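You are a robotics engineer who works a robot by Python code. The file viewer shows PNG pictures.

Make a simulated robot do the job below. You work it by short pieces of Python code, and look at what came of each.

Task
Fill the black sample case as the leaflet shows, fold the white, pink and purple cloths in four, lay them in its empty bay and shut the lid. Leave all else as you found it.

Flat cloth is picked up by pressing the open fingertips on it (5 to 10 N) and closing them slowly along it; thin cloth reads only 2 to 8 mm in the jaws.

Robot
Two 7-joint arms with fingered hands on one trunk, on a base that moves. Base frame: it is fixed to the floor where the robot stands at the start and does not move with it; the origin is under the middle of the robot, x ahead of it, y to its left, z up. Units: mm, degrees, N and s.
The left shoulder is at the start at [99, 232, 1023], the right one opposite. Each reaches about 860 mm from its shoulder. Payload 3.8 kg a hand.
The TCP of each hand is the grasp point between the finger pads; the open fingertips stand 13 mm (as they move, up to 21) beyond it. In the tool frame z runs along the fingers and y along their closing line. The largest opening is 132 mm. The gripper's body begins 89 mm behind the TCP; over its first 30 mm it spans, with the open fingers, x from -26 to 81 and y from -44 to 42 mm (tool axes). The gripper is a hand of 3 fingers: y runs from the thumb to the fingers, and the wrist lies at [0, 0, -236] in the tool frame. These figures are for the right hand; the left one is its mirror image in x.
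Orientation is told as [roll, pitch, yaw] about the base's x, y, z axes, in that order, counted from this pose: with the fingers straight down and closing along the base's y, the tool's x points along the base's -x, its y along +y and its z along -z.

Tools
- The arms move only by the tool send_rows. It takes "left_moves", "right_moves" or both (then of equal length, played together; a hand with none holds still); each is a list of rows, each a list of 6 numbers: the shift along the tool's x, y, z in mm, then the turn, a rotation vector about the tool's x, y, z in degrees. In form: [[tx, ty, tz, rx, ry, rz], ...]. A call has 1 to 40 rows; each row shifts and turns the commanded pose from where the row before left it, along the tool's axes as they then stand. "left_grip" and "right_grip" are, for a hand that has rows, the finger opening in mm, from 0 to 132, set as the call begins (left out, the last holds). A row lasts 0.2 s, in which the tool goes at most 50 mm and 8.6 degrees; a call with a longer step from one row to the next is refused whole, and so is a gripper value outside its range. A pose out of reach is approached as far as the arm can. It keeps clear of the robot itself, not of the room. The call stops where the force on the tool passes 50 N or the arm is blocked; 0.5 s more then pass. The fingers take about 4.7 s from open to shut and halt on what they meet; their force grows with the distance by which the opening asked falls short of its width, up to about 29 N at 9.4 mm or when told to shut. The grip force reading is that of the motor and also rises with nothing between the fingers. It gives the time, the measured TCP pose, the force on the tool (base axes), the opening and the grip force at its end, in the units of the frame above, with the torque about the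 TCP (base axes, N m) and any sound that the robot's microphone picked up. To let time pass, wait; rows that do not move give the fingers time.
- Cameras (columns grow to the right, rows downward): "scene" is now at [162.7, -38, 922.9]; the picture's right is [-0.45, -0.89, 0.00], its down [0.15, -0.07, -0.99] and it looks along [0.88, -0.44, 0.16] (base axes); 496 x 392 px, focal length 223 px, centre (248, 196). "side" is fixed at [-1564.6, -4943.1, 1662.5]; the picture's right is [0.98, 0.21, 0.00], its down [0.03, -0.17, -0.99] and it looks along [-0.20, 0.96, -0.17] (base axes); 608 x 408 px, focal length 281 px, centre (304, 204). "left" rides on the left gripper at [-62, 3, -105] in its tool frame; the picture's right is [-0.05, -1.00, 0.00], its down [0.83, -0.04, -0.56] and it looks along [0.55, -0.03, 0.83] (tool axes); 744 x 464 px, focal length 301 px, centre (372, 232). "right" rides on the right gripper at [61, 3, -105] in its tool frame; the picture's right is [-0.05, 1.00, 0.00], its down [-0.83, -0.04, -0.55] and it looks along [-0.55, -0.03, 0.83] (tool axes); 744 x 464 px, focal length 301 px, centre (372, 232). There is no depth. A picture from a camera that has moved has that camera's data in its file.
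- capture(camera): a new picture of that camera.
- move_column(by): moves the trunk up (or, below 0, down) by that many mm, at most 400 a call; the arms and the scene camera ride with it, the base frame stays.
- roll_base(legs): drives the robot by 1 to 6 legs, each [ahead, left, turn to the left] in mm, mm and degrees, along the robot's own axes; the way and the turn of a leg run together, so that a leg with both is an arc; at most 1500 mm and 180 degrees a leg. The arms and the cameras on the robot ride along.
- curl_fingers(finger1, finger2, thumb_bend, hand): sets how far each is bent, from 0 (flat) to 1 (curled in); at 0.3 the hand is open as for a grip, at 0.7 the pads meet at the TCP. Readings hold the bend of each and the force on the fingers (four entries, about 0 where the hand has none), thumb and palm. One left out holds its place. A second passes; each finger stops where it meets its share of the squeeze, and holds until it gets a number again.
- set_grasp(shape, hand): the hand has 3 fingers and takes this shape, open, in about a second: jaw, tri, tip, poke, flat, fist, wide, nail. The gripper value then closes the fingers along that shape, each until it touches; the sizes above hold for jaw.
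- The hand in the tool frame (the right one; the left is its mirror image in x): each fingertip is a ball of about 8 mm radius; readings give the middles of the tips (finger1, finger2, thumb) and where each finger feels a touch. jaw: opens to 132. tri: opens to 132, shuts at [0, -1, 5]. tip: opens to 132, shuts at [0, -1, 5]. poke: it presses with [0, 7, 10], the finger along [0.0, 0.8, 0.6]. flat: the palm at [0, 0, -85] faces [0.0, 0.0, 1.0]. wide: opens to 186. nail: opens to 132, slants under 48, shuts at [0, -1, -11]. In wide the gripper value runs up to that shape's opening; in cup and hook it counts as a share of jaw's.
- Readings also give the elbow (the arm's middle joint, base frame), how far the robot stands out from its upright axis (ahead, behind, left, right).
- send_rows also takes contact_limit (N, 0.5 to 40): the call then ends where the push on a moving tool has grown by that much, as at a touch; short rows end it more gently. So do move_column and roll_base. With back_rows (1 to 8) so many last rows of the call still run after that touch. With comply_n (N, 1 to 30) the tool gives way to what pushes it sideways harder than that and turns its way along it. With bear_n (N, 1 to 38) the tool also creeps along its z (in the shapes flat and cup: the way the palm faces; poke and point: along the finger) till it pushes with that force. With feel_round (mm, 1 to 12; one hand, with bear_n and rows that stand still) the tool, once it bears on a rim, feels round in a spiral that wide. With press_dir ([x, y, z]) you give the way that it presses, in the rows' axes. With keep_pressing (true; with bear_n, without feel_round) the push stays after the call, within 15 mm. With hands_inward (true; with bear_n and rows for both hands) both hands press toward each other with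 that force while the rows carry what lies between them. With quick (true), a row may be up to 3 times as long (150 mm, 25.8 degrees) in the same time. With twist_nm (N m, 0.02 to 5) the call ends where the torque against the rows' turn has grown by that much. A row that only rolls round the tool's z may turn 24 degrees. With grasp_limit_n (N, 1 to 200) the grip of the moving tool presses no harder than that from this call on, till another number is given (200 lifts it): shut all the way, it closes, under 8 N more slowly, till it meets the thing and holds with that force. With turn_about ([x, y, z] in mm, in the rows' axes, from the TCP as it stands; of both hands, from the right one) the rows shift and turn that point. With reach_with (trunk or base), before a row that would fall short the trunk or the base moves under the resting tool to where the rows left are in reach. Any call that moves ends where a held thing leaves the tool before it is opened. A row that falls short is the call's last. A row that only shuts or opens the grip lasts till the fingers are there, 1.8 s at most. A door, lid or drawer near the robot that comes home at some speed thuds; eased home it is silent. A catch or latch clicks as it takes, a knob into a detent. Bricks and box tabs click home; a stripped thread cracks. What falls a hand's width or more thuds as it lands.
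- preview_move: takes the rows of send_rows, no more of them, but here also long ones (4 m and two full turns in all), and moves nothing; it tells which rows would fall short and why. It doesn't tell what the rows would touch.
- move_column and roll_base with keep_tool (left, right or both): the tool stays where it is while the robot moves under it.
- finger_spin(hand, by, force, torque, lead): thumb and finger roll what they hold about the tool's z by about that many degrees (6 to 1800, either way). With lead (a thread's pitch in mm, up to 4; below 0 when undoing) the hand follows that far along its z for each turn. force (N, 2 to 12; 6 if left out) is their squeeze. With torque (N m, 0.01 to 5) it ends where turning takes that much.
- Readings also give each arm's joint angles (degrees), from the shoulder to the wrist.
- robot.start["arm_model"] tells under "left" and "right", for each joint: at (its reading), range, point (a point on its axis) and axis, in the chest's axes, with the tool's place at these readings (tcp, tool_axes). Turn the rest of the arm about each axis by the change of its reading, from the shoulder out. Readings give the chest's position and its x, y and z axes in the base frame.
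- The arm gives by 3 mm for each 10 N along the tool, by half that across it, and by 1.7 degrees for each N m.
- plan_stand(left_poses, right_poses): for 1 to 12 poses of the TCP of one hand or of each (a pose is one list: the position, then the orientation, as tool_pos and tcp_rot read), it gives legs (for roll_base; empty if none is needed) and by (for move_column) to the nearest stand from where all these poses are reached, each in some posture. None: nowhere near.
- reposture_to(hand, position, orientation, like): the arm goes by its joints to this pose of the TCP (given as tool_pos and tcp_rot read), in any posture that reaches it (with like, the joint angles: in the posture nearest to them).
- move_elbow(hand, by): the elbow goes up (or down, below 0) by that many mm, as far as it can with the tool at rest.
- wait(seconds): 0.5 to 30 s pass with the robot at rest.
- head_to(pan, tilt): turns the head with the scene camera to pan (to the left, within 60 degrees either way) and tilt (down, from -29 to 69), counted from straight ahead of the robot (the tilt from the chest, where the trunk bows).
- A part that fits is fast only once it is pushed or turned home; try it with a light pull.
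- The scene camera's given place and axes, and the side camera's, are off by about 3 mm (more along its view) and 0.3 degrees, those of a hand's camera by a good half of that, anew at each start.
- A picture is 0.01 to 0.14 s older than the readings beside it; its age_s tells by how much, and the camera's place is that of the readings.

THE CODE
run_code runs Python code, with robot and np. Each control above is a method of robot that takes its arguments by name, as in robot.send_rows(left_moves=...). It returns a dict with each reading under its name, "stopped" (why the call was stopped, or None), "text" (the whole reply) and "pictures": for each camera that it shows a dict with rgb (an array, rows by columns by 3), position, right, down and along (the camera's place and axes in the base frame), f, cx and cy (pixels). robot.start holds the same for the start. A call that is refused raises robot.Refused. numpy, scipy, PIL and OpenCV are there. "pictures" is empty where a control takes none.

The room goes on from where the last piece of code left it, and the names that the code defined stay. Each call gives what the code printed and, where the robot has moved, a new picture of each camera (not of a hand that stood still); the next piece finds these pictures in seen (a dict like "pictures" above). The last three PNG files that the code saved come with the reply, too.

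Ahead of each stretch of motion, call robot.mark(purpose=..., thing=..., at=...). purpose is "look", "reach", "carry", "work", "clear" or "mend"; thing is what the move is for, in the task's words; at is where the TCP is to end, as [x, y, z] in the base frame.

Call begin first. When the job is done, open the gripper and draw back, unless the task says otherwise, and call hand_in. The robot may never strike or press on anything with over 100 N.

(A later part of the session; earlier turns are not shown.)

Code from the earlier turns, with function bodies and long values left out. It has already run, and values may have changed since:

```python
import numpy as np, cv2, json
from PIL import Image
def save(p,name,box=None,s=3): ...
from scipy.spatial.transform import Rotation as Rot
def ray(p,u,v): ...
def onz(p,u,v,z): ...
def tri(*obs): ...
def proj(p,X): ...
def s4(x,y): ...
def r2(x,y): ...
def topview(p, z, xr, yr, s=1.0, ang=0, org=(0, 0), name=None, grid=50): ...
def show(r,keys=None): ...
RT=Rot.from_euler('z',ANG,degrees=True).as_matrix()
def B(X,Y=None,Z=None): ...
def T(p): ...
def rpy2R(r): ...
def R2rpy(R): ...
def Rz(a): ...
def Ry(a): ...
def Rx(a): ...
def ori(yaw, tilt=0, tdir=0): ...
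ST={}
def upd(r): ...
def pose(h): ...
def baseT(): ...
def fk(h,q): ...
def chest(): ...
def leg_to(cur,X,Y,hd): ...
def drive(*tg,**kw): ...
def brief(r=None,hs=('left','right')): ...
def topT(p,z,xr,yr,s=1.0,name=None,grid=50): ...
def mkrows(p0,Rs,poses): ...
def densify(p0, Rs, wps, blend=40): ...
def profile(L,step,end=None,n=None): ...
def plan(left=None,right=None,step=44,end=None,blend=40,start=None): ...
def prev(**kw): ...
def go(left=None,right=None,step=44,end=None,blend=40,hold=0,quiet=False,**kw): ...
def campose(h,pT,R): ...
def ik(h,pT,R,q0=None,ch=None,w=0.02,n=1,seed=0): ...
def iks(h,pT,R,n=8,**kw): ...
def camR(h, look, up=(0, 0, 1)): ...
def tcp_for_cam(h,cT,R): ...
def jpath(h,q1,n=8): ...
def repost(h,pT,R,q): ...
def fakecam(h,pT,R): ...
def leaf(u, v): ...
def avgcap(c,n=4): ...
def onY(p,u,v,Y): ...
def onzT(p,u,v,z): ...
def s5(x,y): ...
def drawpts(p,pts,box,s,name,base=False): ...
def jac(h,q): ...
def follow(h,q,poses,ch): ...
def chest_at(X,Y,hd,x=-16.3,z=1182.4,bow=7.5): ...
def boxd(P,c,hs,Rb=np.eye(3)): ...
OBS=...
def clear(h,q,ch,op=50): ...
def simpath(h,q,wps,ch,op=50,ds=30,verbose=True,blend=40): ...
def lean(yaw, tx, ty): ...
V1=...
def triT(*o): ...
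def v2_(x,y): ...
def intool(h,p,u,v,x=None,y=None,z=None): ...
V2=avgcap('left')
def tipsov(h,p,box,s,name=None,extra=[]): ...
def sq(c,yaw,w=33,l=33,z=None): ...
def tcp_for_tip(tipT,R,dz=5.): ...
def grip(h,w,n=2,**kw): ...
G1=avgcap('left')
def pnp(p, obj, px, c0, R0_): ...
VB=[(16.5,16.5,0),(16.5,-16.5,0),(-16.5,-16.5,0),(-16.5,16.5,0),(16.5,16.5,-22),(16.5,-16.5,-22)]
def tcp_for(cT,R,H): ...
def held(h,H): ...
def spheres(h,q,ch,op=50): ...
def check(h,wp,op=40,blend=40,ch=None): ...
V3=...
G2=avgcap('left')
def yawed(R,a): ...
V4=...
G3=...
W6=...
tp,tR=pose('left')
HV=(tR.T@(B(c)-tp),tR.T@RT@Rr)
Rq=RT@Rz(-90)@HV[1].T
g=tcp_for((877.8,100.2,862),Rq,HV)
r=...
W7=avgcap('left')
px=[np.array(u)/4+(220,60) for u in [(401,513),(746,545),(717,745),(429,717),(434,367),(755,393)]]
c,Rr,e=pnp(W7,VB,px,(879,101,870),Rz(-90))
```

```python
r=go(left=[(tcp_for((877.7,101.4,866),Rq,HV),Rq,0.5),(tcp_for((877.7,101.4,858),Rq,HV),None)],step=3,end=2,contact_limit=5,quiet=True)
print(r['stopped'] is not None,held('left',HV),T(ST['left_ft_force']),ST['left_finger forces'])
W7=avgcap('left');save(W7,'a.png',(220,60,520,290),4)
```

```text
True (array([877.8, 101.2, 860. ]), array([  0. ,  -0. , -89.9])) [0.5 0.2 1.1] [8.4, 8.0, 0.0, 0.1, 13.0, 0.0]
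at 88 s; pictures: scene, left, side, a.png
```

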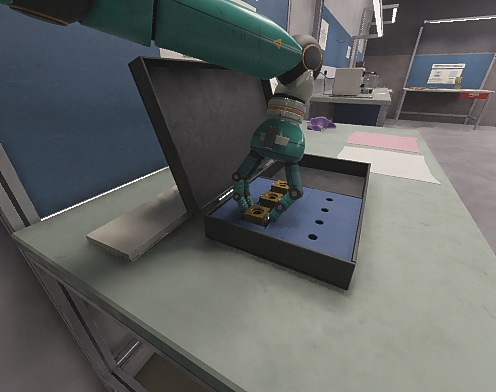

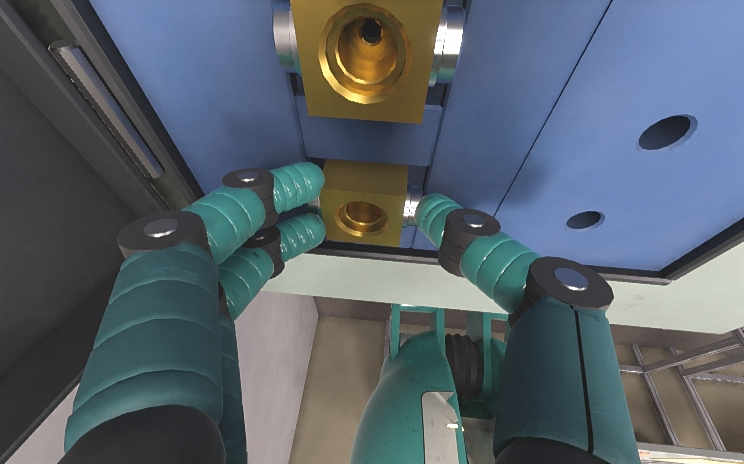

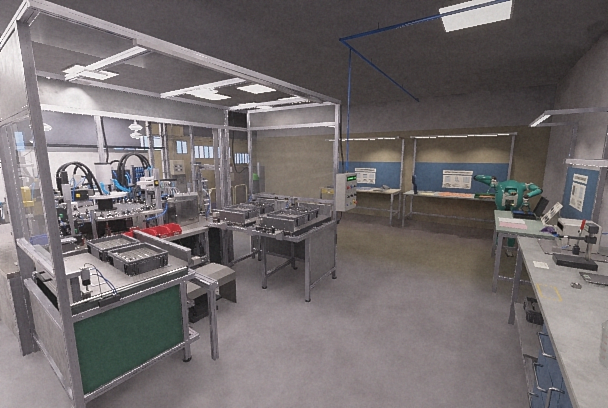

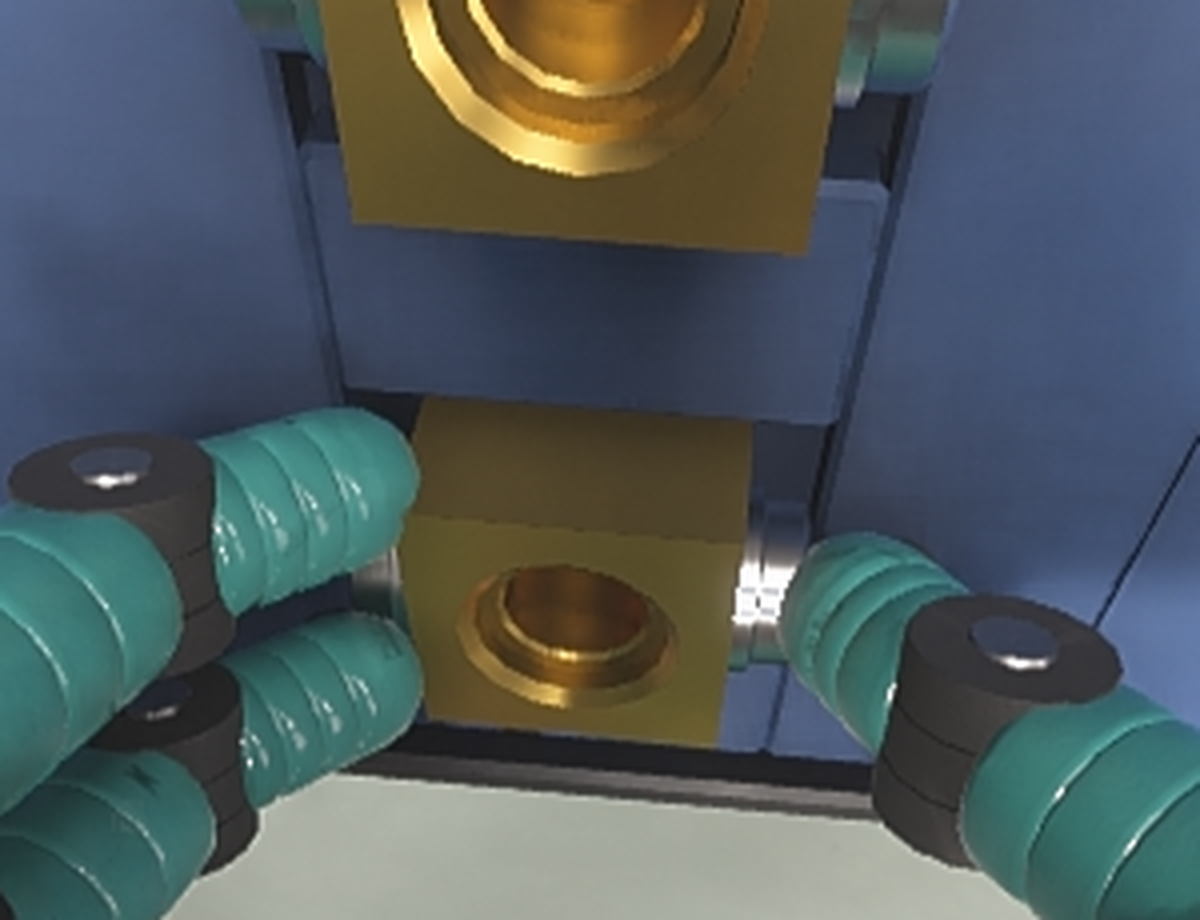

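```python
print('p1',triT((V1,598,80.5),(V3,339.5,55.5),(V4,560.5,76),(G2,333.5,70),(G3,621,95)))
print('p2',triT((V1,682.5,55.5),(V4,711.5,92.5)))
print('n1',triT((V1,574.5,147),(V3,459.5,50),(V4,483,177),(G2,493,63),(G3,511,216)))
Image.fromarray(np.vstack([np.array(Image.fromarray(G3['rgb']).crop((470,165,744,255)).resize((1507,495),Image.LANCZOS)),np.array(Image.fromarray(V4['rgb']).crop((455,130,729,220)).resize((1507,495),Image.LANCZOS))])).point(lambda v:255*(v/255)**0.6).save('a.png')
Rpn=lean(0,4,0);Rn=lean(-45,11,0)
seqB=[((876,150,905),lean(-45,4,0)),((900,235,905),Rpn),((1100,235,905),Rpn),((1127,-96,880),Rpn),((1127,-96,843),Rpn),((1127,-96,880),Rpn),((1100,235,905),Rpn),((900,235,905),Rpn),((880,-23,905),Rpn),((880,-23,875),Rpn),((880,100,875),Rpn),((900,235,905),Rpn),((1090,235,905),Rn),((1085,-100,880),Rn),((1076,-100,836),Rn),((1090,235,905),Rn),((900,235,905),Rn),((783,-28,862),Rn),((783,107,862),Rn)]
for st in [(690,470,-90),(670,500,-102)]:
    ch=chest_at(*st);print('STAND',st)
    q,_=simpath('left',ST['left_joint angles'],seqB,ch,op=20)
```

```text
p1 (array([1118.2,   21.9,  836.6]), [1.1, 0.4, 1.1, 0.3, 0.6])
p2 (array([1129. ,  -17.2,  858.1]), [0.0, 0.0])
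n1 (array([1063.4,   27.7,  834.3]), [1.1, 0.4, 0.3, 0.1, 0.9])
STAND (690, 470, -90)
[876. 150. 905.] err 0 margin 11 (13, 'lid', 'upper') q [ 81.  72. -80. 133. -96.  73.  34.] elb [1171.  232. 1211.]
[900. 235. 905.] err 16 margin 0 (36, 'post', 'upper') q [  31.   52.  -24.  144. -104.  115.   75.] elb [1165.  314. 1006.]
[1100.  235.  905.] err 14 margin 0 (29, 'lid', 'fing') q [ -10.   63.   23.  133. -102.  108.   30.] elb [1227.  497. 1048.]
[1127.  -96.  880.] err 0 margin 8 (2, 'lid', 'fore') q [  60.   49.  -23.   49. -121.   98.   -0.] elb [1116.  201. 1091.]
[1127.  -96.  843.] err 0 margin 19 (-5, 'lid', 'fore') q [  59.   47.  -24.   46. -122.   94.   -2.] elb [1109.  201. 1078.]
[1127.  -96.  880.] err 0 margin 17 (-2, 'lid', 'fore') q [  60.   49.  -23.   49. -121.   98.   -0.] elb [1116.  201. 1091.]
[1100.  235.  905.] err 0 margin 10 (14, 'lid', 'palm') q [ -11.   66.   23.  133. -101.  104.   30.] elb [1233.  499. 1064.]
[900. 235. 905.] err 16 margin 0 (29, 'lid', 'fing') q [  31.   52.  -24.  144. -104.  115.   75.] elb [1165.  314. 1006.]
[880. -23. 905.] err 0 margin 1 (-49, 'lid', 'fore') q [  58.   41.  -33.   92. -115.  107.   46.] elb [1081.  195. 1052.]
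[880. -23. 875.] err 0 margin 9 (-46, 'lid', 'fore') q [  55.   40.  -35.   91. -117.  104.   45.] elb [1080.  202. 1039.]
[880. 100. 875.] err 0 margin 6 (-41, 'lid', 'fore') q [  42.   46.  -31.  120. -115.  109.   61.] elb [1127.  262. 1009.]
[900. 235. 905.] err 16 margin 0 (8, 'lid', 'fore') q [  31.   52.  -24.  144. -104.  115.   75.] elb [1165.  314. 1006.]
[1090.  235.  905.] err 15 margin 0 (36, 'lid', 'fing') q [-16.  69.  24. 130. -94.  97. -17.] elb [1238.  510. 1082.]
[1085. -100.  880.] err 0 margin 16 (-2, 'lid', 'fore') q [  61.   49.  -27.   50. -111.   96.  -42.] elb [1114.  198. 1094.]
[1076. -100.  836.] err 0 margin 21 (-12, 'lid', 'fore') q [  59.   46.  -28.   47. -112.   91.  -43.] elb [1104.  198. 1076.]
[1090.  235.  905.] err 0 margin 14 (11, 'lid', 'fore') q [-20.  75.  24. 130. -91.  90. -17.] elb [1247.  511. 1114.]
[900. 235. 905.] err 14 margin 0 (15, 'lid', 'cam') q [  22.   48.  -12.  144. -104.  115.   22.] elb [1161.  354.  976.]
[783. -28. 862.] err 0 margin 0 (-20, 'lid', 'fore') q [  56.   27.  -33.   85. -122.  102.    2.] elb [1016.  190. 1012.]
[783. 107. 862.] err 0 margin 5 (-16, 'lid', 'fore') q [  42.   31.  -33.  118. -122.  110.   20.] elb [1055.  250.  963.]
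STAND (670, 500, -102)
[876. 150. 905.] err 0 margin 6 (33, 'lid', 'upper') q [ 75.  90. -80. 138. -95.  68.  32.] elb [1160.  242. 1238.]
[900. 235. 905.] err 25 margin 0 (43, 'lid', 'cam') q [  11.   57.   -1.  144. -101.  115.   69.] elb [1156.  332. 1007.]
[1100.  235.  905.] err 21 margin 0 (25, 'post', 'upper') q [-66.  81.  52. 130. -90.  71.  28.] elb [1227.  498. 1232.]
[1127.  -96.  880.] err 41 margin 0 (14, 'lid', 'palm') q [-66. 147.  18.  65. -18.  44. -14.] elb [1069.  202. 1296.]
[1127.  -96.  843.] err 58 margin 0 (11, 'tab', 'fore') q [-66. 147.  16.  71. -18.  36. -14.] elb [1070.  203. 1295.]
[1127.  -96.  880.] err 49 margin 0 (11, 'tab', 'fore') q [-66. 147.  18.  65. -18.  44. -14.] elb [1069.  202. 1296.]
[1100.  235.  905.] err 23 margin 0 (14, 'lid', 'palm') q [ -6. 145. -48. 133. -31.  17. -16.] elb [1092.  336. 1421.]
[900. 235. 905.] err 16 margin 0 (27, 'lid', 'fing') q [-30. 147.  10. 144. -80.  26.  73.] elb [1055.  262. 1397.]
[880. -23. 905.] err 13 margin 0 (31, 'lid', 'cam') q [-66. 147.  52.  92. -59.  50.  40.] elb [1055.  198. 1305.]
[880. -23. 875.] err 26 margin 0 (23, 'lid', 'cam') q [-66. 147.  47.  95. -60.  42.  40.] elb [1057.  198. 1303.]
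[880. 100. 875.] err 15 margin 0 (27, 'lid', 'cam') q [-59. 143.  41. 118. -76.  40.  62.] elb [1074.  217. 1321.]
[900. 235. 905.] err 9 margin 0 (31, 'lid', 'cam') q [-66. 121.  54. 144. -94.  56.  78.] elb [1162.  292. 1295.]
[1090.  235.  905.] err 9 margin 0 (36, 'lid', 'fing') q [-66.  80.  52. 128. -83.  68. -24.] elb [1226.  505. 1229.]
[1085. -100.  880.] err 43 margin 0 (1, 'lid', 'palm') q [-66. 147.  21.  67. -12.  45. -61.] elb [1068.  202. 1296.]
[1076. -100.  836.] err 62 margin 0 (-6, 'lid', 'fore') q [-66. 147.  19.  74. -12.  35. -61.] elb [1069.  202. 1296.]
[1090.  235.  905.] err 43 margin 0 (-2, 'lid', 'fore') q [ -3. 142. -52. 130. -16.  22. -77.] elb [1107.  346. 1413.]
[900. 235. 905.] err 14 margin 0 (15, 'lid', 'cam') q [-25. 147.  -1. 144. -67.  15.   8.] elb [1060.  274. 1404.]
[783. -28. 862.] err 67 margin 0 (38, 'lid', 'cam') q [-66. 147.  50. 103. -62.  31.   3.] elb [1056.  198. 1304.]
[783. 107. 862.] err 55 margin 0 (94, 'lid', 'fore') q [-66. 147.  51. 120. -82.  33.  29.] elb [1056.  198. 1305.]
at 88 s; pictures: a.png
```

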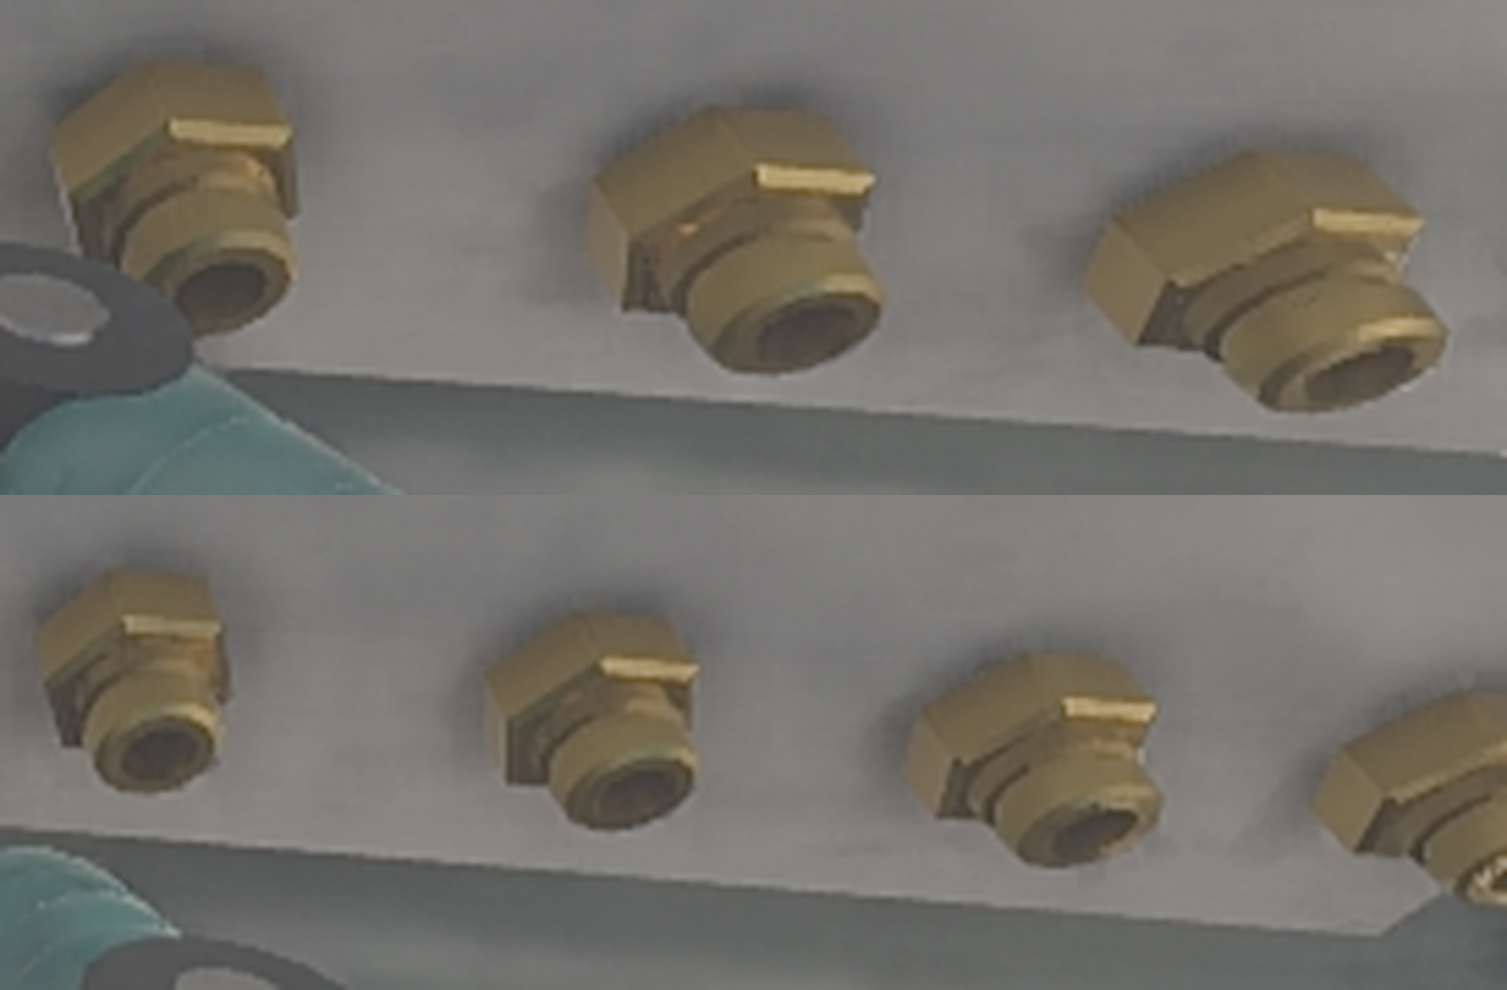

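```python
print('board',triT((V1,296,126.5),(V2,215,156),(G1,174,195)),triT((V1,337.5,227),(V2,315,269),(G1,304,315),(G3,7,195),(V4,80,160)))
print('p2',onzT(V1,682.5,55.5,836.6),onzT(V4,711.5,92.5,836.6))
def z55(x,y,top): return (470+x/5.5,165+y/5.5) if top else (455+x/5.5,130+(y-495)/5.5)
for n,a,b in [('n1 hex top corner',(172,120),(124,618)),('n1 hex bottom corner',(160,60),(122,572)),('n2 top',(808,335),(640,790)),('n3 top',(1360,372),(1098,830))]:
    print(n,triT((G3,*z55(*a,1)),(V4,*z55(*b,0))))
for n,(x,y) in dict(n2=(640,790),n3=(1098,830),n4=(1520,885)).items():print(n,onzT(V4,*z55(x,y,0),834.3))
Rpn=lean(-90,3,13);Rt=lean(0,3,0);Rn=ori(43,15,223)
seqB=[((876,150,895),lean(-45,4,0)),((900,228,890),Rt),((1090,228,890),Rt),((1127,130,880),Rpn),((1124,-96,870),Rpn),((1124,-96,836),Rpn),((1127,130,880),Rpn),((1090,228,890),Rt),((900,228,890),Rt),((880,-23,905),lean(0,-13,3)),((880,-23,875),None),((880,100,875),None),((900,228,890),Rt),((1090,228,890),Rn),((1080,-100,870),Rn),((1072,-100,834),Rn),((1090,228,890),Rn),((900,228,890),Rn),((783,-28,862),Rn),((783,107,862),Rn)]
for st in [(700,530,-90)]:
    ch=chest_at(*st);print('STAND',st)
    q,_=simpath('left',ST['left_joint angles'],seqB,ch,op=20)
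```

```text
board (array([1135.5,  263.3,  817.5]), [0.1, 0.3, 0.2]) (array([1026.9,  258.8,  818.4]), [0.3, 0.2, 1.0, 0.4, 0.2])
p2 [1121.   -39.8  836.6] [1121.2  -42.1  836.6]
n1 hex top corner (array([1071.8,   32.6,  825.7]), [0.2, 0.2])
n1 hex bottom corner (array([1071. ,   30.7,  817.1]), [0.2, 0.2])
n2 top (array([1066.4,  -20.1,  836. ]), [0.5, 0.5])
n3 top (array([1067. ,  -70.1,  834.2]), [0.4, 0.4])
n2 [1065.7  -21.6  834.3]
n3 [1067.5  -69.8  834.3]
n4 [1067.  -118.5  834.3]
STAND (700, 530, -90)
[876. 150. 895.] err 0 margin 24 (13, 'lid', 'fore') q [ 82.  66. -81. 120. -93.  73.  27.] elb [1158.  268. 1201.]
[900. 228. 890.] err 0 margin 8 (40, 'lid', 'cam') q [ 77.  74. -81. 136. -99.  73.  81.] elb [1191.  303. 1203.]
[1090.  228.  890.] err 0 margin 7 (19, 'post', 'upper') q [ 69. 104. -83. 127. -89.  61.  39.] elb [1249.  449. 1264.]
[1127.  130.  880.] err 0 margin 17 (27, 'lid', 'palm') q [ 68.  99. -84. 114. -93.  49. -57.] elb [1247.  425. 1248.]
[1124.  -96.  870.] err 0 margin 36 (20, 'post', 'upper') q [ 78.  58. -79.  49. -80.  63. -86.] elb [1135.  249. 1166.]
[1124.  -96.  836.] err 0 margin 43 (17, 'lid', 'fore') q [ 75.  55. -79.  45. -80.  60. -88.] elb [1126.  245. 1147.]
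[1127.  130.  880.] err 0 margin 30 (19, 'post', 'upper') q [ 68.  99. -84. 114. -93.  49. -57.] elb [1247.  425. 1248.]
[1090.  228.  890.] err 0 margin 17 (27, 'lid', 'palm') q [ 69. 104. -84. 127. -89.  61.  39.] elb [1249.  449. 1264.]
[900. 228. 890.] err 0 margin 7 (19, 'post', 'upper') q [ 77.  74. -80. 136. -99.  73.  81.] elb [1191.  303. 1203.]
[880. -23. 905.] err 0 margin 13 (41, 'lid', 'cam') q [ 91.  41. -84.  74. -97.  87.  53.] elb [1035.  195. 1194.]
[880. -23. 875.] err 0 margin 30 (38, 'lid', 'fore') q [ 88.  40. -85.  73. -98.  84.  53.] elb [1032.  195. 1177.]
[880. 100. 875.] err 0 margin 29 (35, 'lid', 'fore') q [  86.   52.  -86.  107. -101.   86.   75.] elb [1093.  220. 1189.]
[900. 228. 890.] err 0 margin 8 (41, 'post', 'upper') q [ 78.  74. -81. 136. -99.  73.  81.] elb [1191.  303. 1205.]
[1090.  228.  890.] err 0 margin 6 (19, 'post', 'upper') q [ 63. 112. -85. 130. -87.  42.  74.] elb [1248.  491. 1284.]
[1080. -100.  870.] err 0 margin 19 (9, 'tab', 'fore') q [ 78.  53. -77.  42. -73.  67.  43.] elb [1113.  235. 1158.]
[1072. -100.  834.] err 0 margin 37 (-5, 'lid', 'fore') q [ 76.  50. -77.  39. -73.  64.  42.] elb [1102.  231. 1138.]
[1090.  228.  890.] err 0 margin 14 (8, 'lid', 'fore') q [ 63. 112. -84. 130. -87.  42.  74.] elb [1248.  491. 1284.]
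[900. 228. 890.] err 0 margin 0 (20, 'post', 'upper') q [  54.   79.  -59.  144. -113.   71.  122.] elb [1227.  360. 1159.]
[783. -28. 862.] err 0 margin 5 (-6, 'lid', 'fore') q [  74.   39.  -64.   80. -107.   73.   97.] elb [1050.  213. 1109.]
[783. 107. 862.] err 0 margin 30 (-3, 'lid', 'fore') q [  67.   49.  -65.  114. -114.   77.  120.] elb [1110.  246. 1100.]
at 88 s; pictures: none, as the robot has not moved
```

```python
def swivel(h,q,ch,dz):
    q=np.array(q,float);c,C=ch;P0_,Q0,J,pts=jac(h,q);z0=(C@pts[3])[2]
    for it in range(60):
        P,Q,J,pts=jac(h,q);z=(C@pts[3])[2]
        if abs(z-z0-dz)<3:break
        n=np.linalg.svd(J)[2][-1];z2=(C@jac(h,q+n*0.5)[3][3])[2]
        q=q+n*np.sign(z2-z)*np.sign(z0+dz-z)*1.5
        q=follow(h,q,[(c+C@P0_,C@Q0)],ch)[0][0]
    return q
def pinchR(axis,tilt,off,h='left'):
    # pinch line along table angle `axis` (thumb to finger); wrist leans to axis-90; hand's y is `off` degrees from it
    return ori(axis-90+off,tilt,axis+90)
Rn=pinchR(122,19,-25.4);Rt=lean(0,3,0);Rpn=lean(0,4,6)
print(R2rpy(RT.T@Rn),T(Rn[:,2]))
seqB=[((876,150,895),lean(-45,4,0)),((900,228,890),Rt),((1090,228,890),Rt),((1127,130,880),Rpn),((1124,-104,870),Rpn),((1124,-104,835),Rpn),((1127,130,880),Rpn),((1090,228,890),Rt),((900,228,890),Rt),((880,-23,905),Rpn),((880,-23,875),None),((880,100,875),None),((900,228,890),Rt),((1090,228,890),Rt),((1085,100,875),Rn),((1080,-118,870),Rn),((1072,-118,831),Rn),((1085,100,875),Rn),((1090,228,890),Rt),((900,228,890),Rt),((783,-28,862),Rn),((783,107,862),Rn)]
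for X in(700,735):
  for Y in(505,530):
    for dz in(0,70,120):
        ch=chest_at(X,Y,-90);p,Q=pose('left');q=np.array(ST['left_joint angles'])
        q=follow('left',q,[(p+(0,0,35),Q)]*3,ch)[-1][0];q=swivel('left',q,ch,dz)
        q,res=simpath('left',q,seqB,ch,op=20,ds=60,verbose=False)
        i=min(range(len(res)),key=lambda k:res[k][0]);j=int(np.argmax([a[2] for a in res]))
        print(X,Y,dz,'least',res[i][0],'at',i,'margin %.0f'%min(a[1] for a in res),'err %.0f at %d'%(res[j][2],j))
```

```text
[-8.4 17.1  5.3] [-0.3 -0.2 -0.9]
700 505 0 least (-6, 'lid', 'fore') at 20 margin 2 err 0 at 17
700 505 70 least (5, 'lid', 'fore') at 16 margin 0 err 0 at 18
700 505 120 least (5, 'lid', 'fore') at 16 margin 0 err 0 at 6
700 530 0 least (-55, 'lid', 'fore') at 8 margin 0 err 222 at 13
700 530 70 least (-55, 'lid', 'fore') at 8 margin 0 err 222 at 13
700 530 120 least (-55, 'lid', 'fore') at 8 margin 0 err 222 at 13
735 505 0 least (-24, 'post', 'upper') at 17 margin 2 err 0 at 17
735 505 70 least (-7, 'post', 'upper') at 14 margin 0 err 0 at 2
735 505 120 least (-7, 'post', 'upper') at 14 margin 0 err 0 at 18
735 530 0 least (-12, 'lid', 'fore') at 16 margin 7 err 0 at 16
735 530 70 least (-8, 'lid', 'fore') at 16 margin 0 err 0 at 8
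735 530 120 least (-8, 'lid', 'fore') at 16 margin 0 err 0 at 9
at 88 s; pictures: none, as the robot has not moved
```

```python
def armov(h,p,s=2.6,name='a.png'):
    im=np.array(Image.fromarray(p['rgb']).resize((int(p['rgb'].shape[1]*s),int(p['rgb'].shape[0]*s)),Image.LANCZOS))
    P,r_,n=spheres(h,ST[h+'_joint angles'],chest(),ST[h+'_opening'])
    for X,rr in zip(P,r_):
        X=B(X);d=X-p['position']
        if d@p['along']<60:continue
        nn=d/np.linalg.norm(d);a=np.cross(nn,[0,0,1.]);a/=np.linalg.norm(a);b=np.cross(nn,a)
        for th in np.linspace(0,2*np.pi,40):
            u=proj(p,X+rr*(a*np.cos(th)+b*np.sin(th)))*s
            if abs(u).max()<5000:cv2.circle(im,(int(u[0]),int(u[1])),1,(255,0,0),-1)
    for k in('lid','tab','post'):
        c,hs,Rb=OBS[k]
        for sx in(-1,1):
            for sy in(-1,1):
                for sz in(-1,1):
                    u=proj(p,B(c+Rb@(hs*[sx,sy,sz])))*s
                    if abs(u).max()<5000:cv2.circle(im,(int(u[0]),int(u[1])),3,(0,255,0),-1)
    Image.fromarray(im).save(name)
armov('left',robot.capture(camera='scene')['pictures']['scene'])
```

```text
at 88 s; pictures: a.png
```

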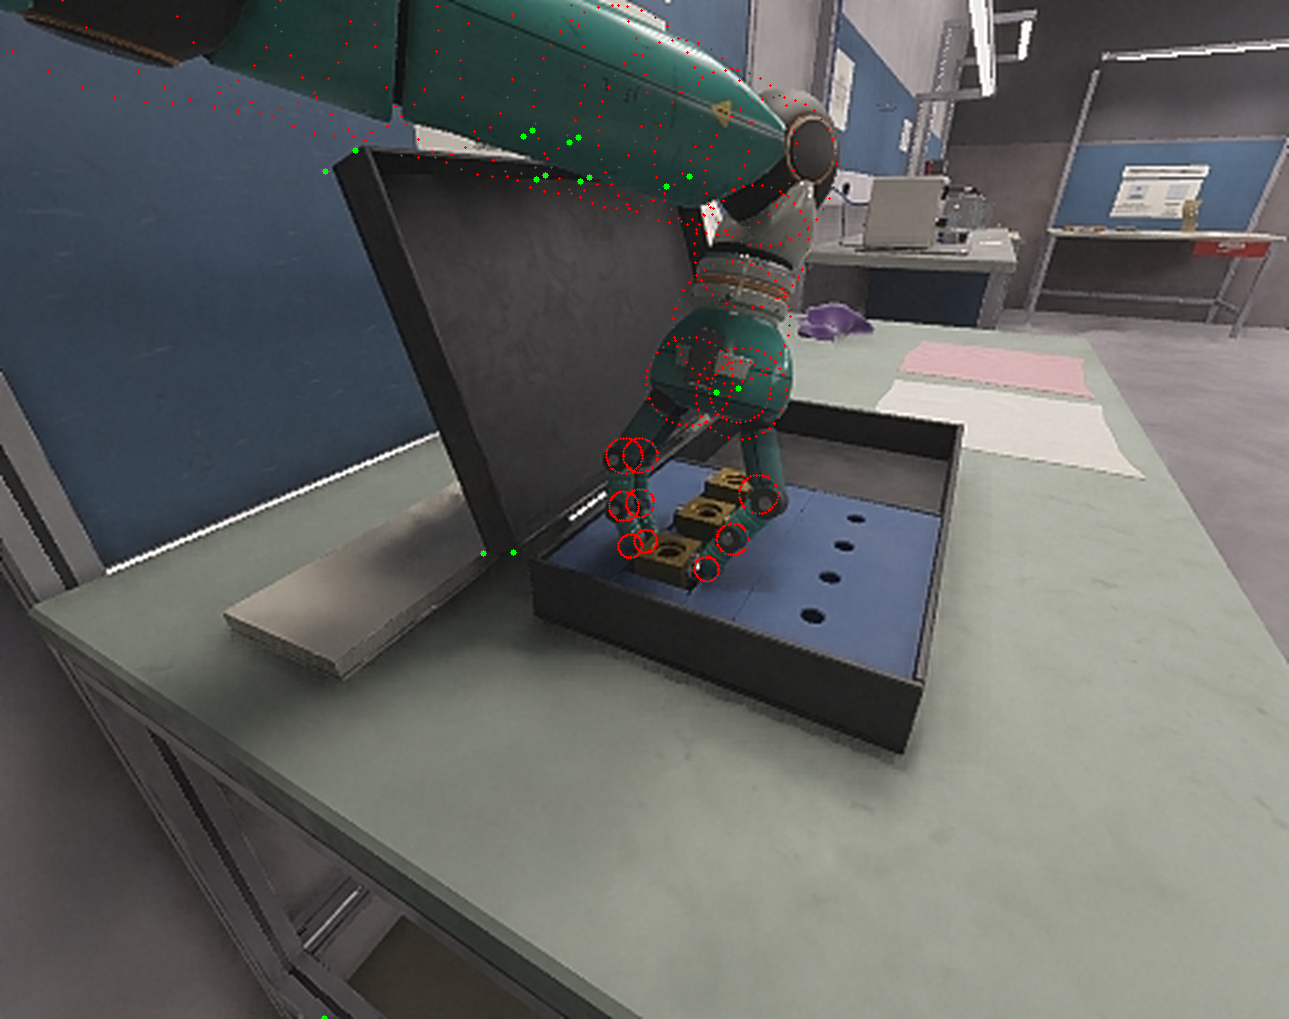

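```python
tp=T(pose('left')[0])
Rpn=lean(0,3,0)
wp=[(tp+(0,-4,38),None,15),((876,160,900),lean(-55,2,-5),50),((905,232,895),Rpn,50),((1105,230,895),Rpn,60),((1124,100,880),Rpn,50),((1120.5,19,872),Rpn)]
ok=check('left',wp,50)
if ok>8:
    robot.mark(purpose="clear",thing="third valve body",at=list(B(tp+(0,0,38))))
    r=upd(robot.send_rows(left_moves=[[0.]*6],left_grip=53))
    robot.mark(purpose="reach",thing="first pin",at=list(B(1118,19,835)))
    m=plan(left=wp)['left_moves']
    r=upd(robot.send_rows(left_moves=m[:3]))
    r=upd(robot.send_rows(left_moves=m[3:],left_grip=26));brief(r,['left'])
    V5=avgcap('left');_=topT(V5,836.6,(1040,1150),(-130,60),7,'a.png',10)
```

```text
check: least (19, 'lid', 'fing') at [1007.  231.  895.] end (26, 'lid', 'palm') margin 19 err 0.3 q [ 79.  59. -81.  49. -78.  76.   4.]
t 94.8 stopped None [("left joints allow a turn about the tool's z of", [170.0, -170.0])]
left T [1120.    19.   871.8] rpyT [0.2 3.  0. ] F [-0.7 -0.3  1.2] open 26.0 gf 0.1 ff [0.0, 0.0, 0.0, 0.0, 0.0, 0.0] q [77.8, 58.3, -79.4, 47.6, -78.8, 77.1, 3.7] elb [1126.3  310.2 1170.1]
at 95 s; pictures: scene, left, side, a.png
```

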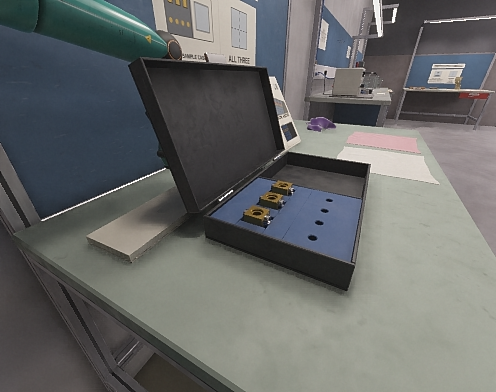

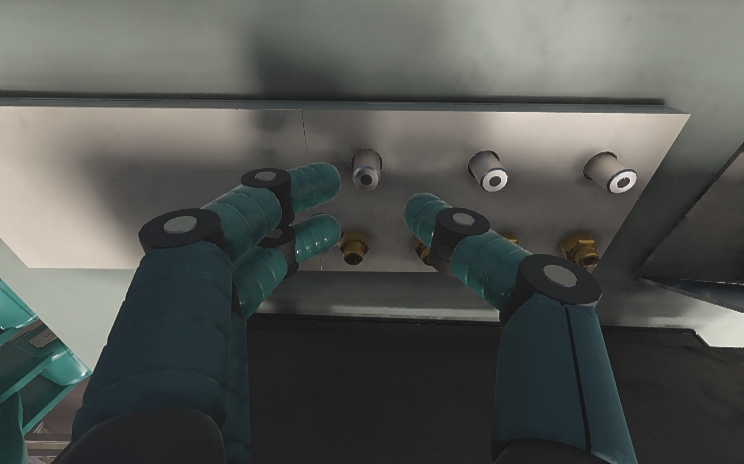

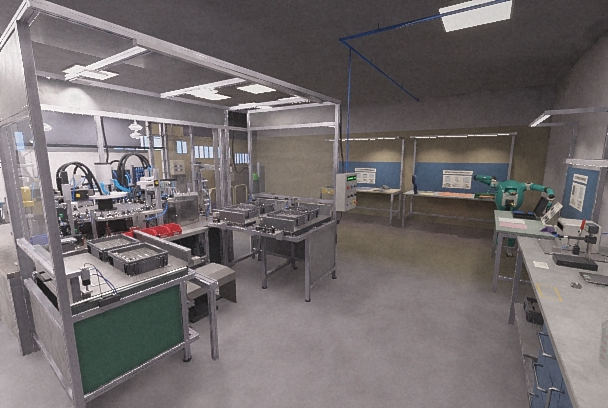

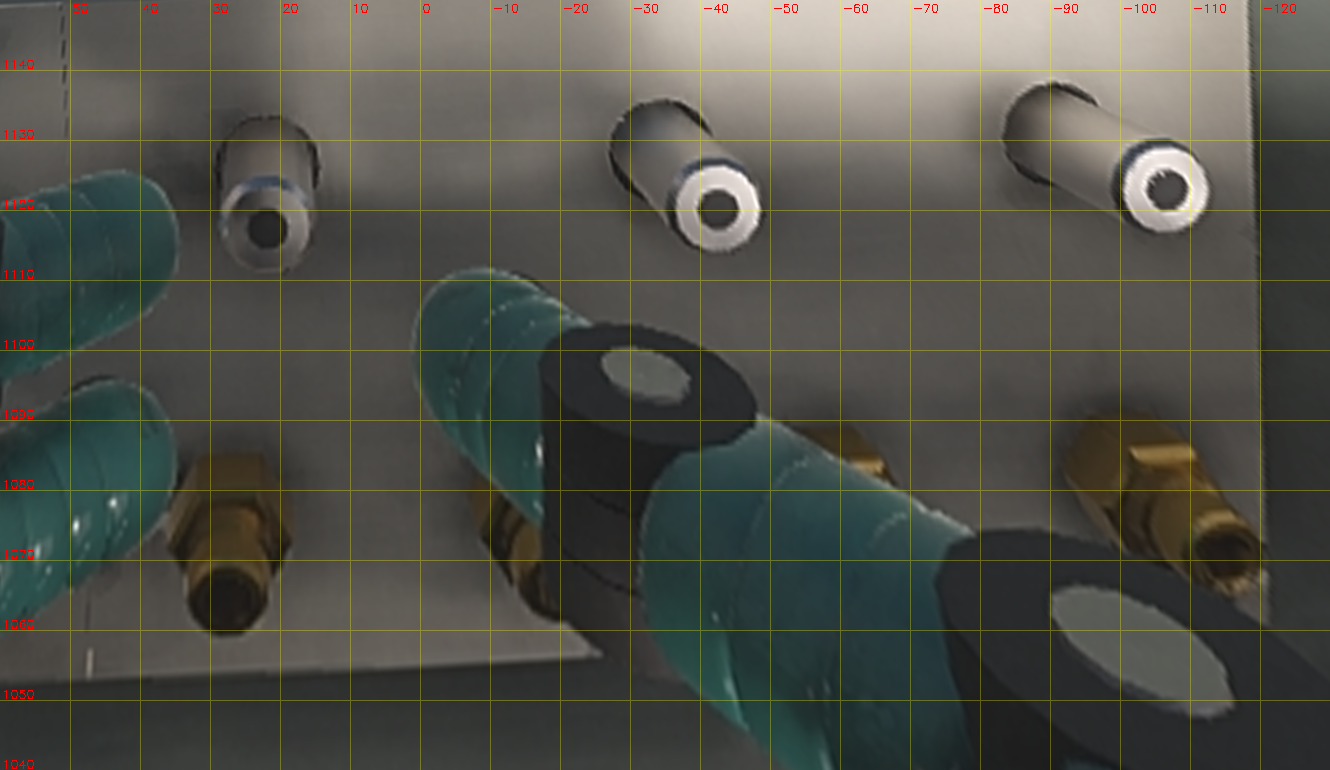

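```python
g=tcp_for_tip((1117.4,19.2,831),Rpn)
r=go(left=[(g+(0,0,20),Rpn,10),(g,Rpn)],step=14,end=6,quiet=True)
r=grip('left',0,n=3,grasp_limit_n=8);print(ST['left_fingertips'])
G4=avgcap('left');_=tipsov('left',G4,(280,110,470,280),5,'a.png',[(1117.3,21.8,836.6)])
```

```text
t 97.6 stopped None [('left_mean force', [-0.4, 0.1, 1.17]), ('left_touch', [[-5.7, 4.9, 5.3], [7.0, 8.5, 4.2], [1.1, -3.2, 3.9]]), ('right_mean force', [-0.2, -0.1, -0.02]), ("left joints allow a turn about the tool's z of", [170.0, -170.0])]
left T [1118.6   19.4  835.3] rpyT [ 0.1  2.9 -0. ] F [0.2 0.2 1. ] open 4.7 gf 5.5 ff [3.0, 2.7, 0.1, 0.0, 4.2, 0.1] q [74.9, 55.5, -79.5, 44.7, -79.2, 73.8, 2.5] elb [1118.4  307.3 1149.9]
[[-12.5, 6.9, 5.4], [11.6, 11.9, 5.2], [0.1, -9.6, 3.0]]
at 98 s; pictures: scene, left, side, a.png
```

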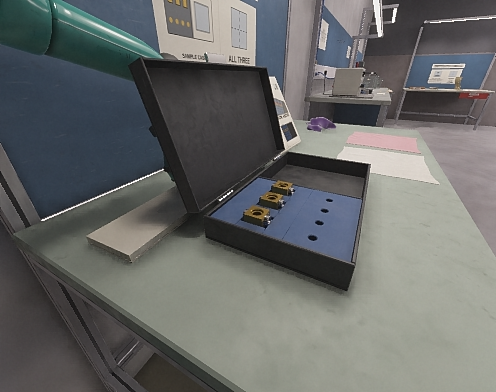

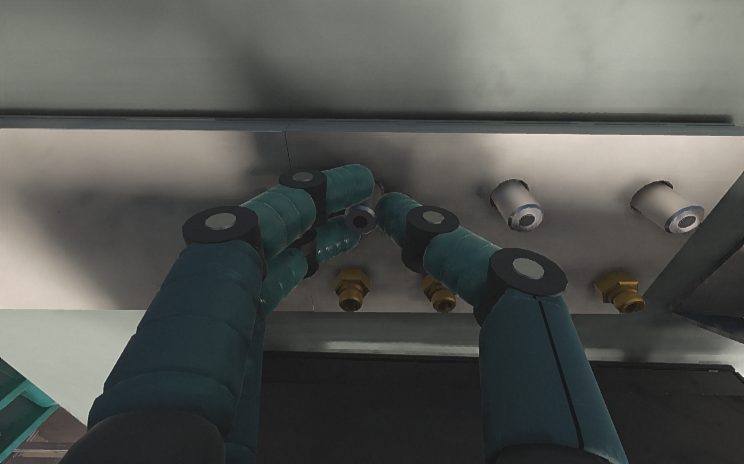

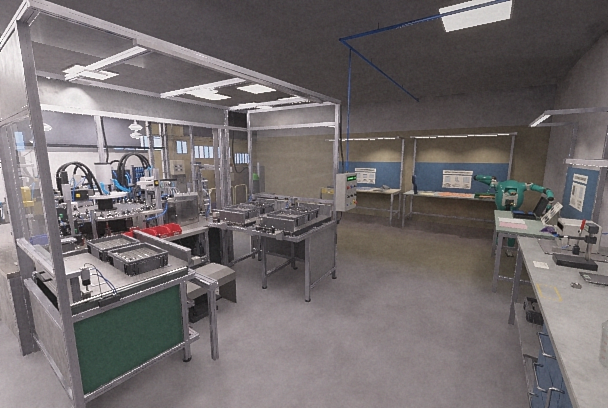

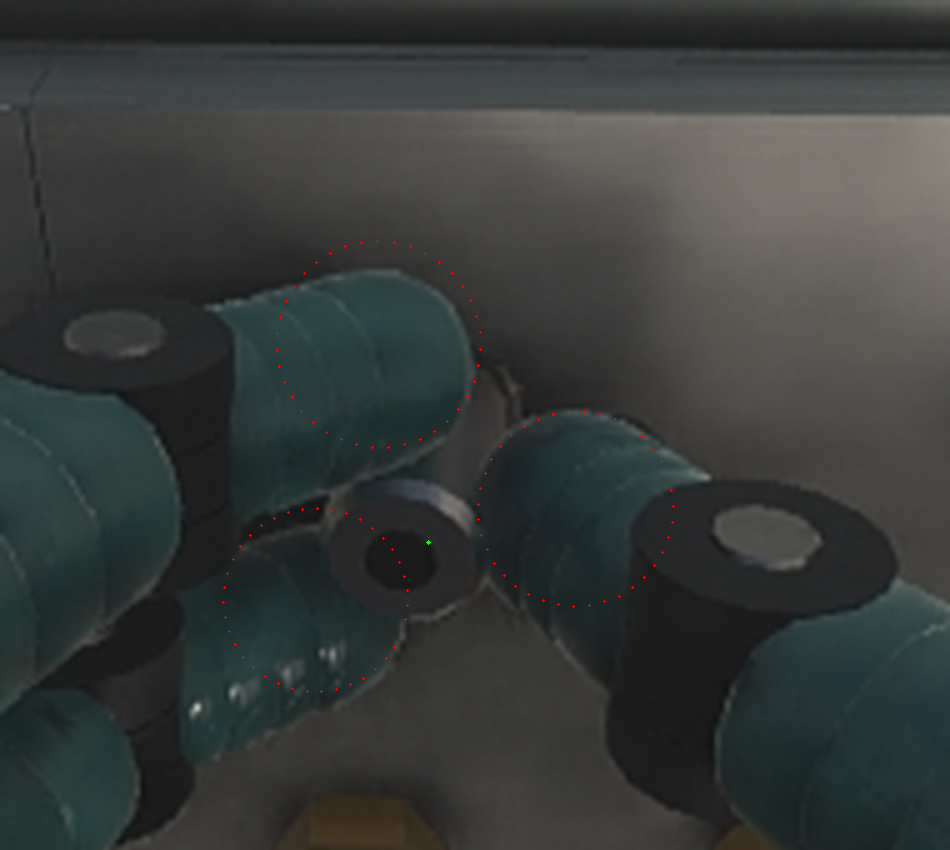

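```python
tp=T(pose('left')[0])
wp=[(tp+(0,0.8,42),None,12),((1122,100,888),None,50),((1100,228,900),None,60),((900,228,905),None,60),((878,100,912),None,50),((880.5,-27.5,912),None)]
ok=check('left',wp,10)
if ok>8:
    robot.mark(purpose="carry",thing="first pin",at=list(B(880,-27,872)))
    m=plan(left=wp,step=40)['left_moves']
    first=[[v/3 for v in m[0]]]*3
    r=upd(robot.send_rows(left_moves=first+m[1:]));brief(r,['left']);print(ST['left_fingertips'])
    W8=avgcap('left');_=tipsov('left',W8,(280,90,470,280),5,'a.png');save(avgcap('scene'),'b.png',(240,130,330,230),9)
```

```text
check: least (15, 'lid', 'palm') at [1113.  154.  893.] end (48, 'lid', 'cam') margin 20 err 0.3 q [ 89.  35. -78.  44. -84.  82.  26.]
t 102.3 stopped None [('left_touch', [[-5.2, 5.9, 4.1], [7.1, 8.1, 3.6], [2.3, -1.8, 3.7]]), ("left joints allow a turn about the tool's z of", [190.0, -140.0])]
left T [879.3 -27.7 912.6] rpyT [ 0.   3.3 -0.1] F [-0.2 -0.5  0.5] open 4.0 gf 5.4 ff [3.3, 6.4, 0.0, 0.1, 4.5, 0.0] q [89.4, 35.8, -78.6, 44.8, -83.2, 81.9, 26.2] elb [ 999.5  249.1 1180.9]
[[-12.2, 5.0, 3.6], [11.6, 11.9, 5.2], [-0.3, -8.8, 3.0]]
at 102 s; pictures: scene, left, side, a.png, b.png
```

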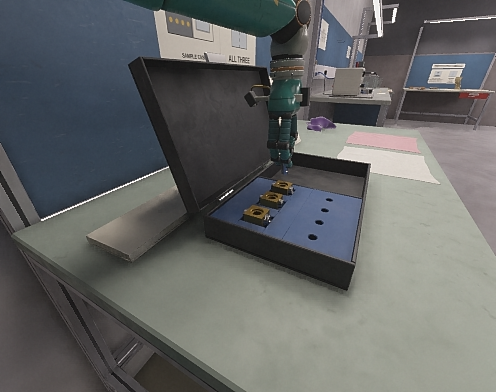

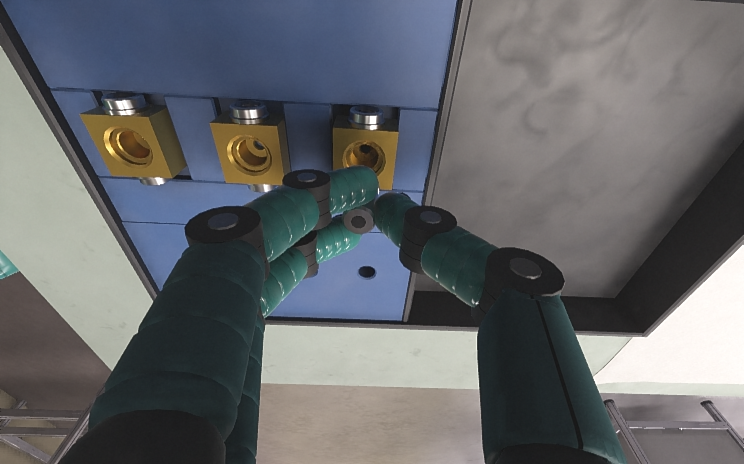

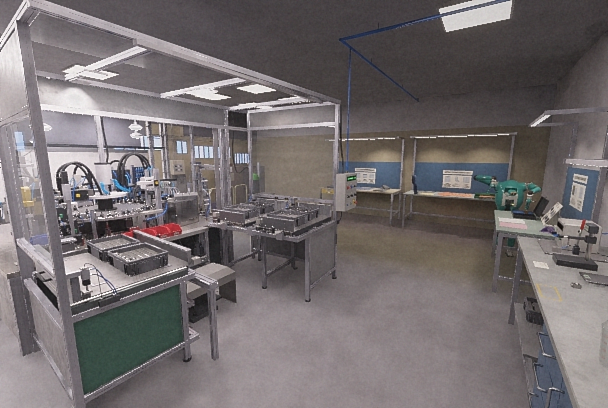

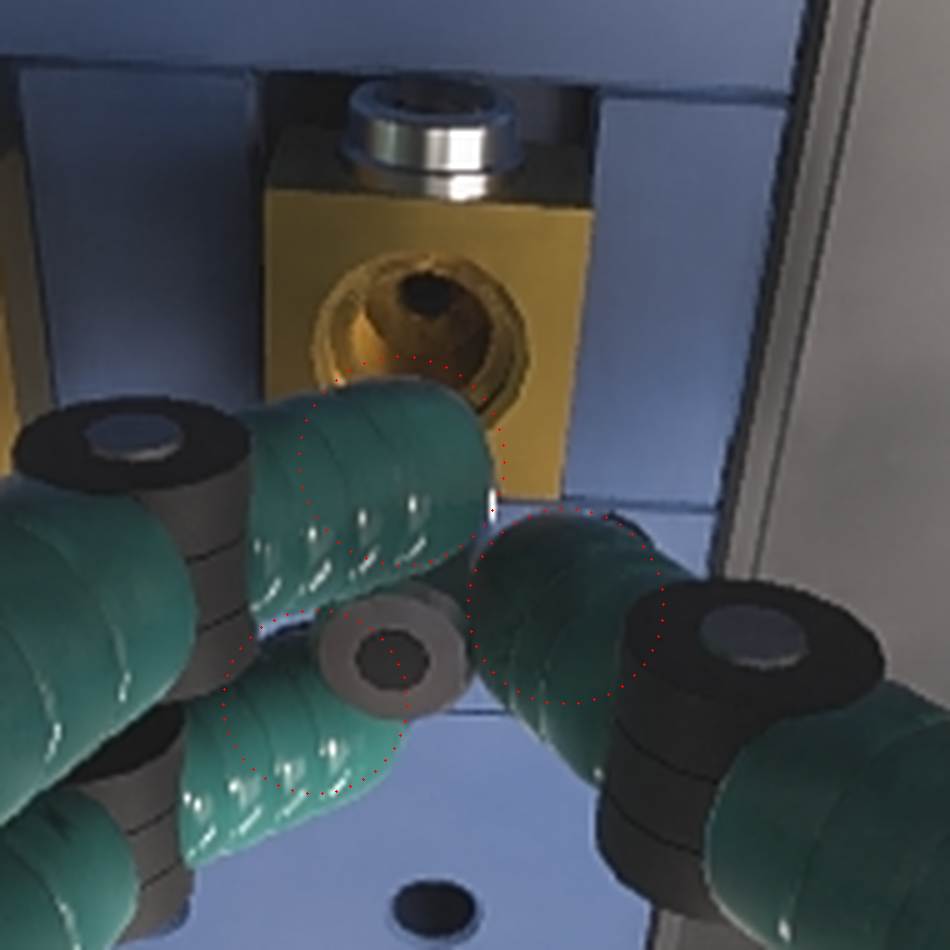

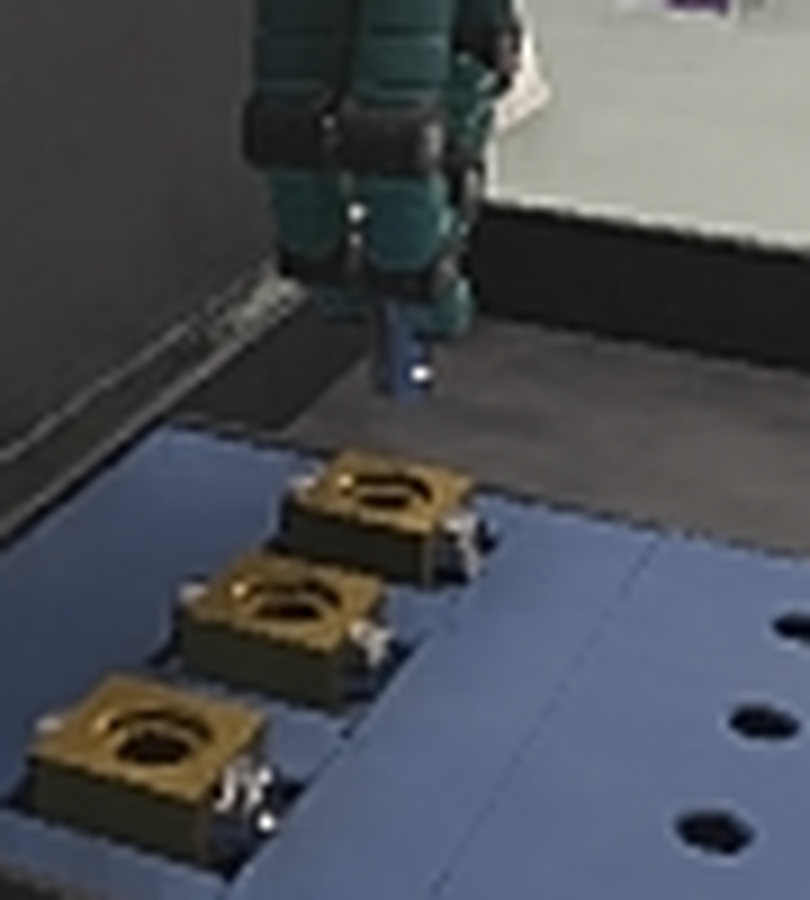

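```python
def circ(c,ax,r,n=48):
    ax=np.array(ax,float);ax/=np.linalg.norm(ax);a=np.cross(ax,[1,0,0.]);a/=np.linalg.norm(a);b=np.cross(ax,a)
    return [np.array(c)+r*(a*np.cos(t)+b*np.sin(t)) for t in np.linspace(0,2*np.pi,n,endpoint=False)]
def zoom(p,box,s,gam=0.7):
    im=Image.fromarray(p['rgb']).crop(box);im=im.resize((int(im.width*s),int(im.height*s)),Image.BICUBIC).point(lambda v:255*(v/255)**gam);return np.array(im)
def dots(im,p,pts,box,s,col=(255,0,0)):
    for q in pts:
        u=(proj(p,B(q))-box[:2])*s;cv2.circle(im,(int(round(u[0])),int(round(u[1]))),1,col,-1)
    return im
tp=T(pose('left')[0]);ztop=tp[2]+1.3
top=onzT(W8,358.4,221.8,ztop);print(top,tp)
box=(330,175,395,245);s=10
a=zoom(W8,box,s);b=a.copy()
dots(b,W8,circ(top,(0,0,1),6.1),box,s)
for L in(8,16,26):dots(b,W8,circ(top-(0,0,L),(0,0,1),7),box,s,(0,255,0))
Image.fromarray(np.hstack([a,b])).save('a.png')
_=topT(W8,860,(850,910),(-50,130),8,'b.png',10)
```

```text
[876.5 -22.5 913.9] [879.3 -27.7 912.6]
at 102 s; pictures: a.png, b.png
```

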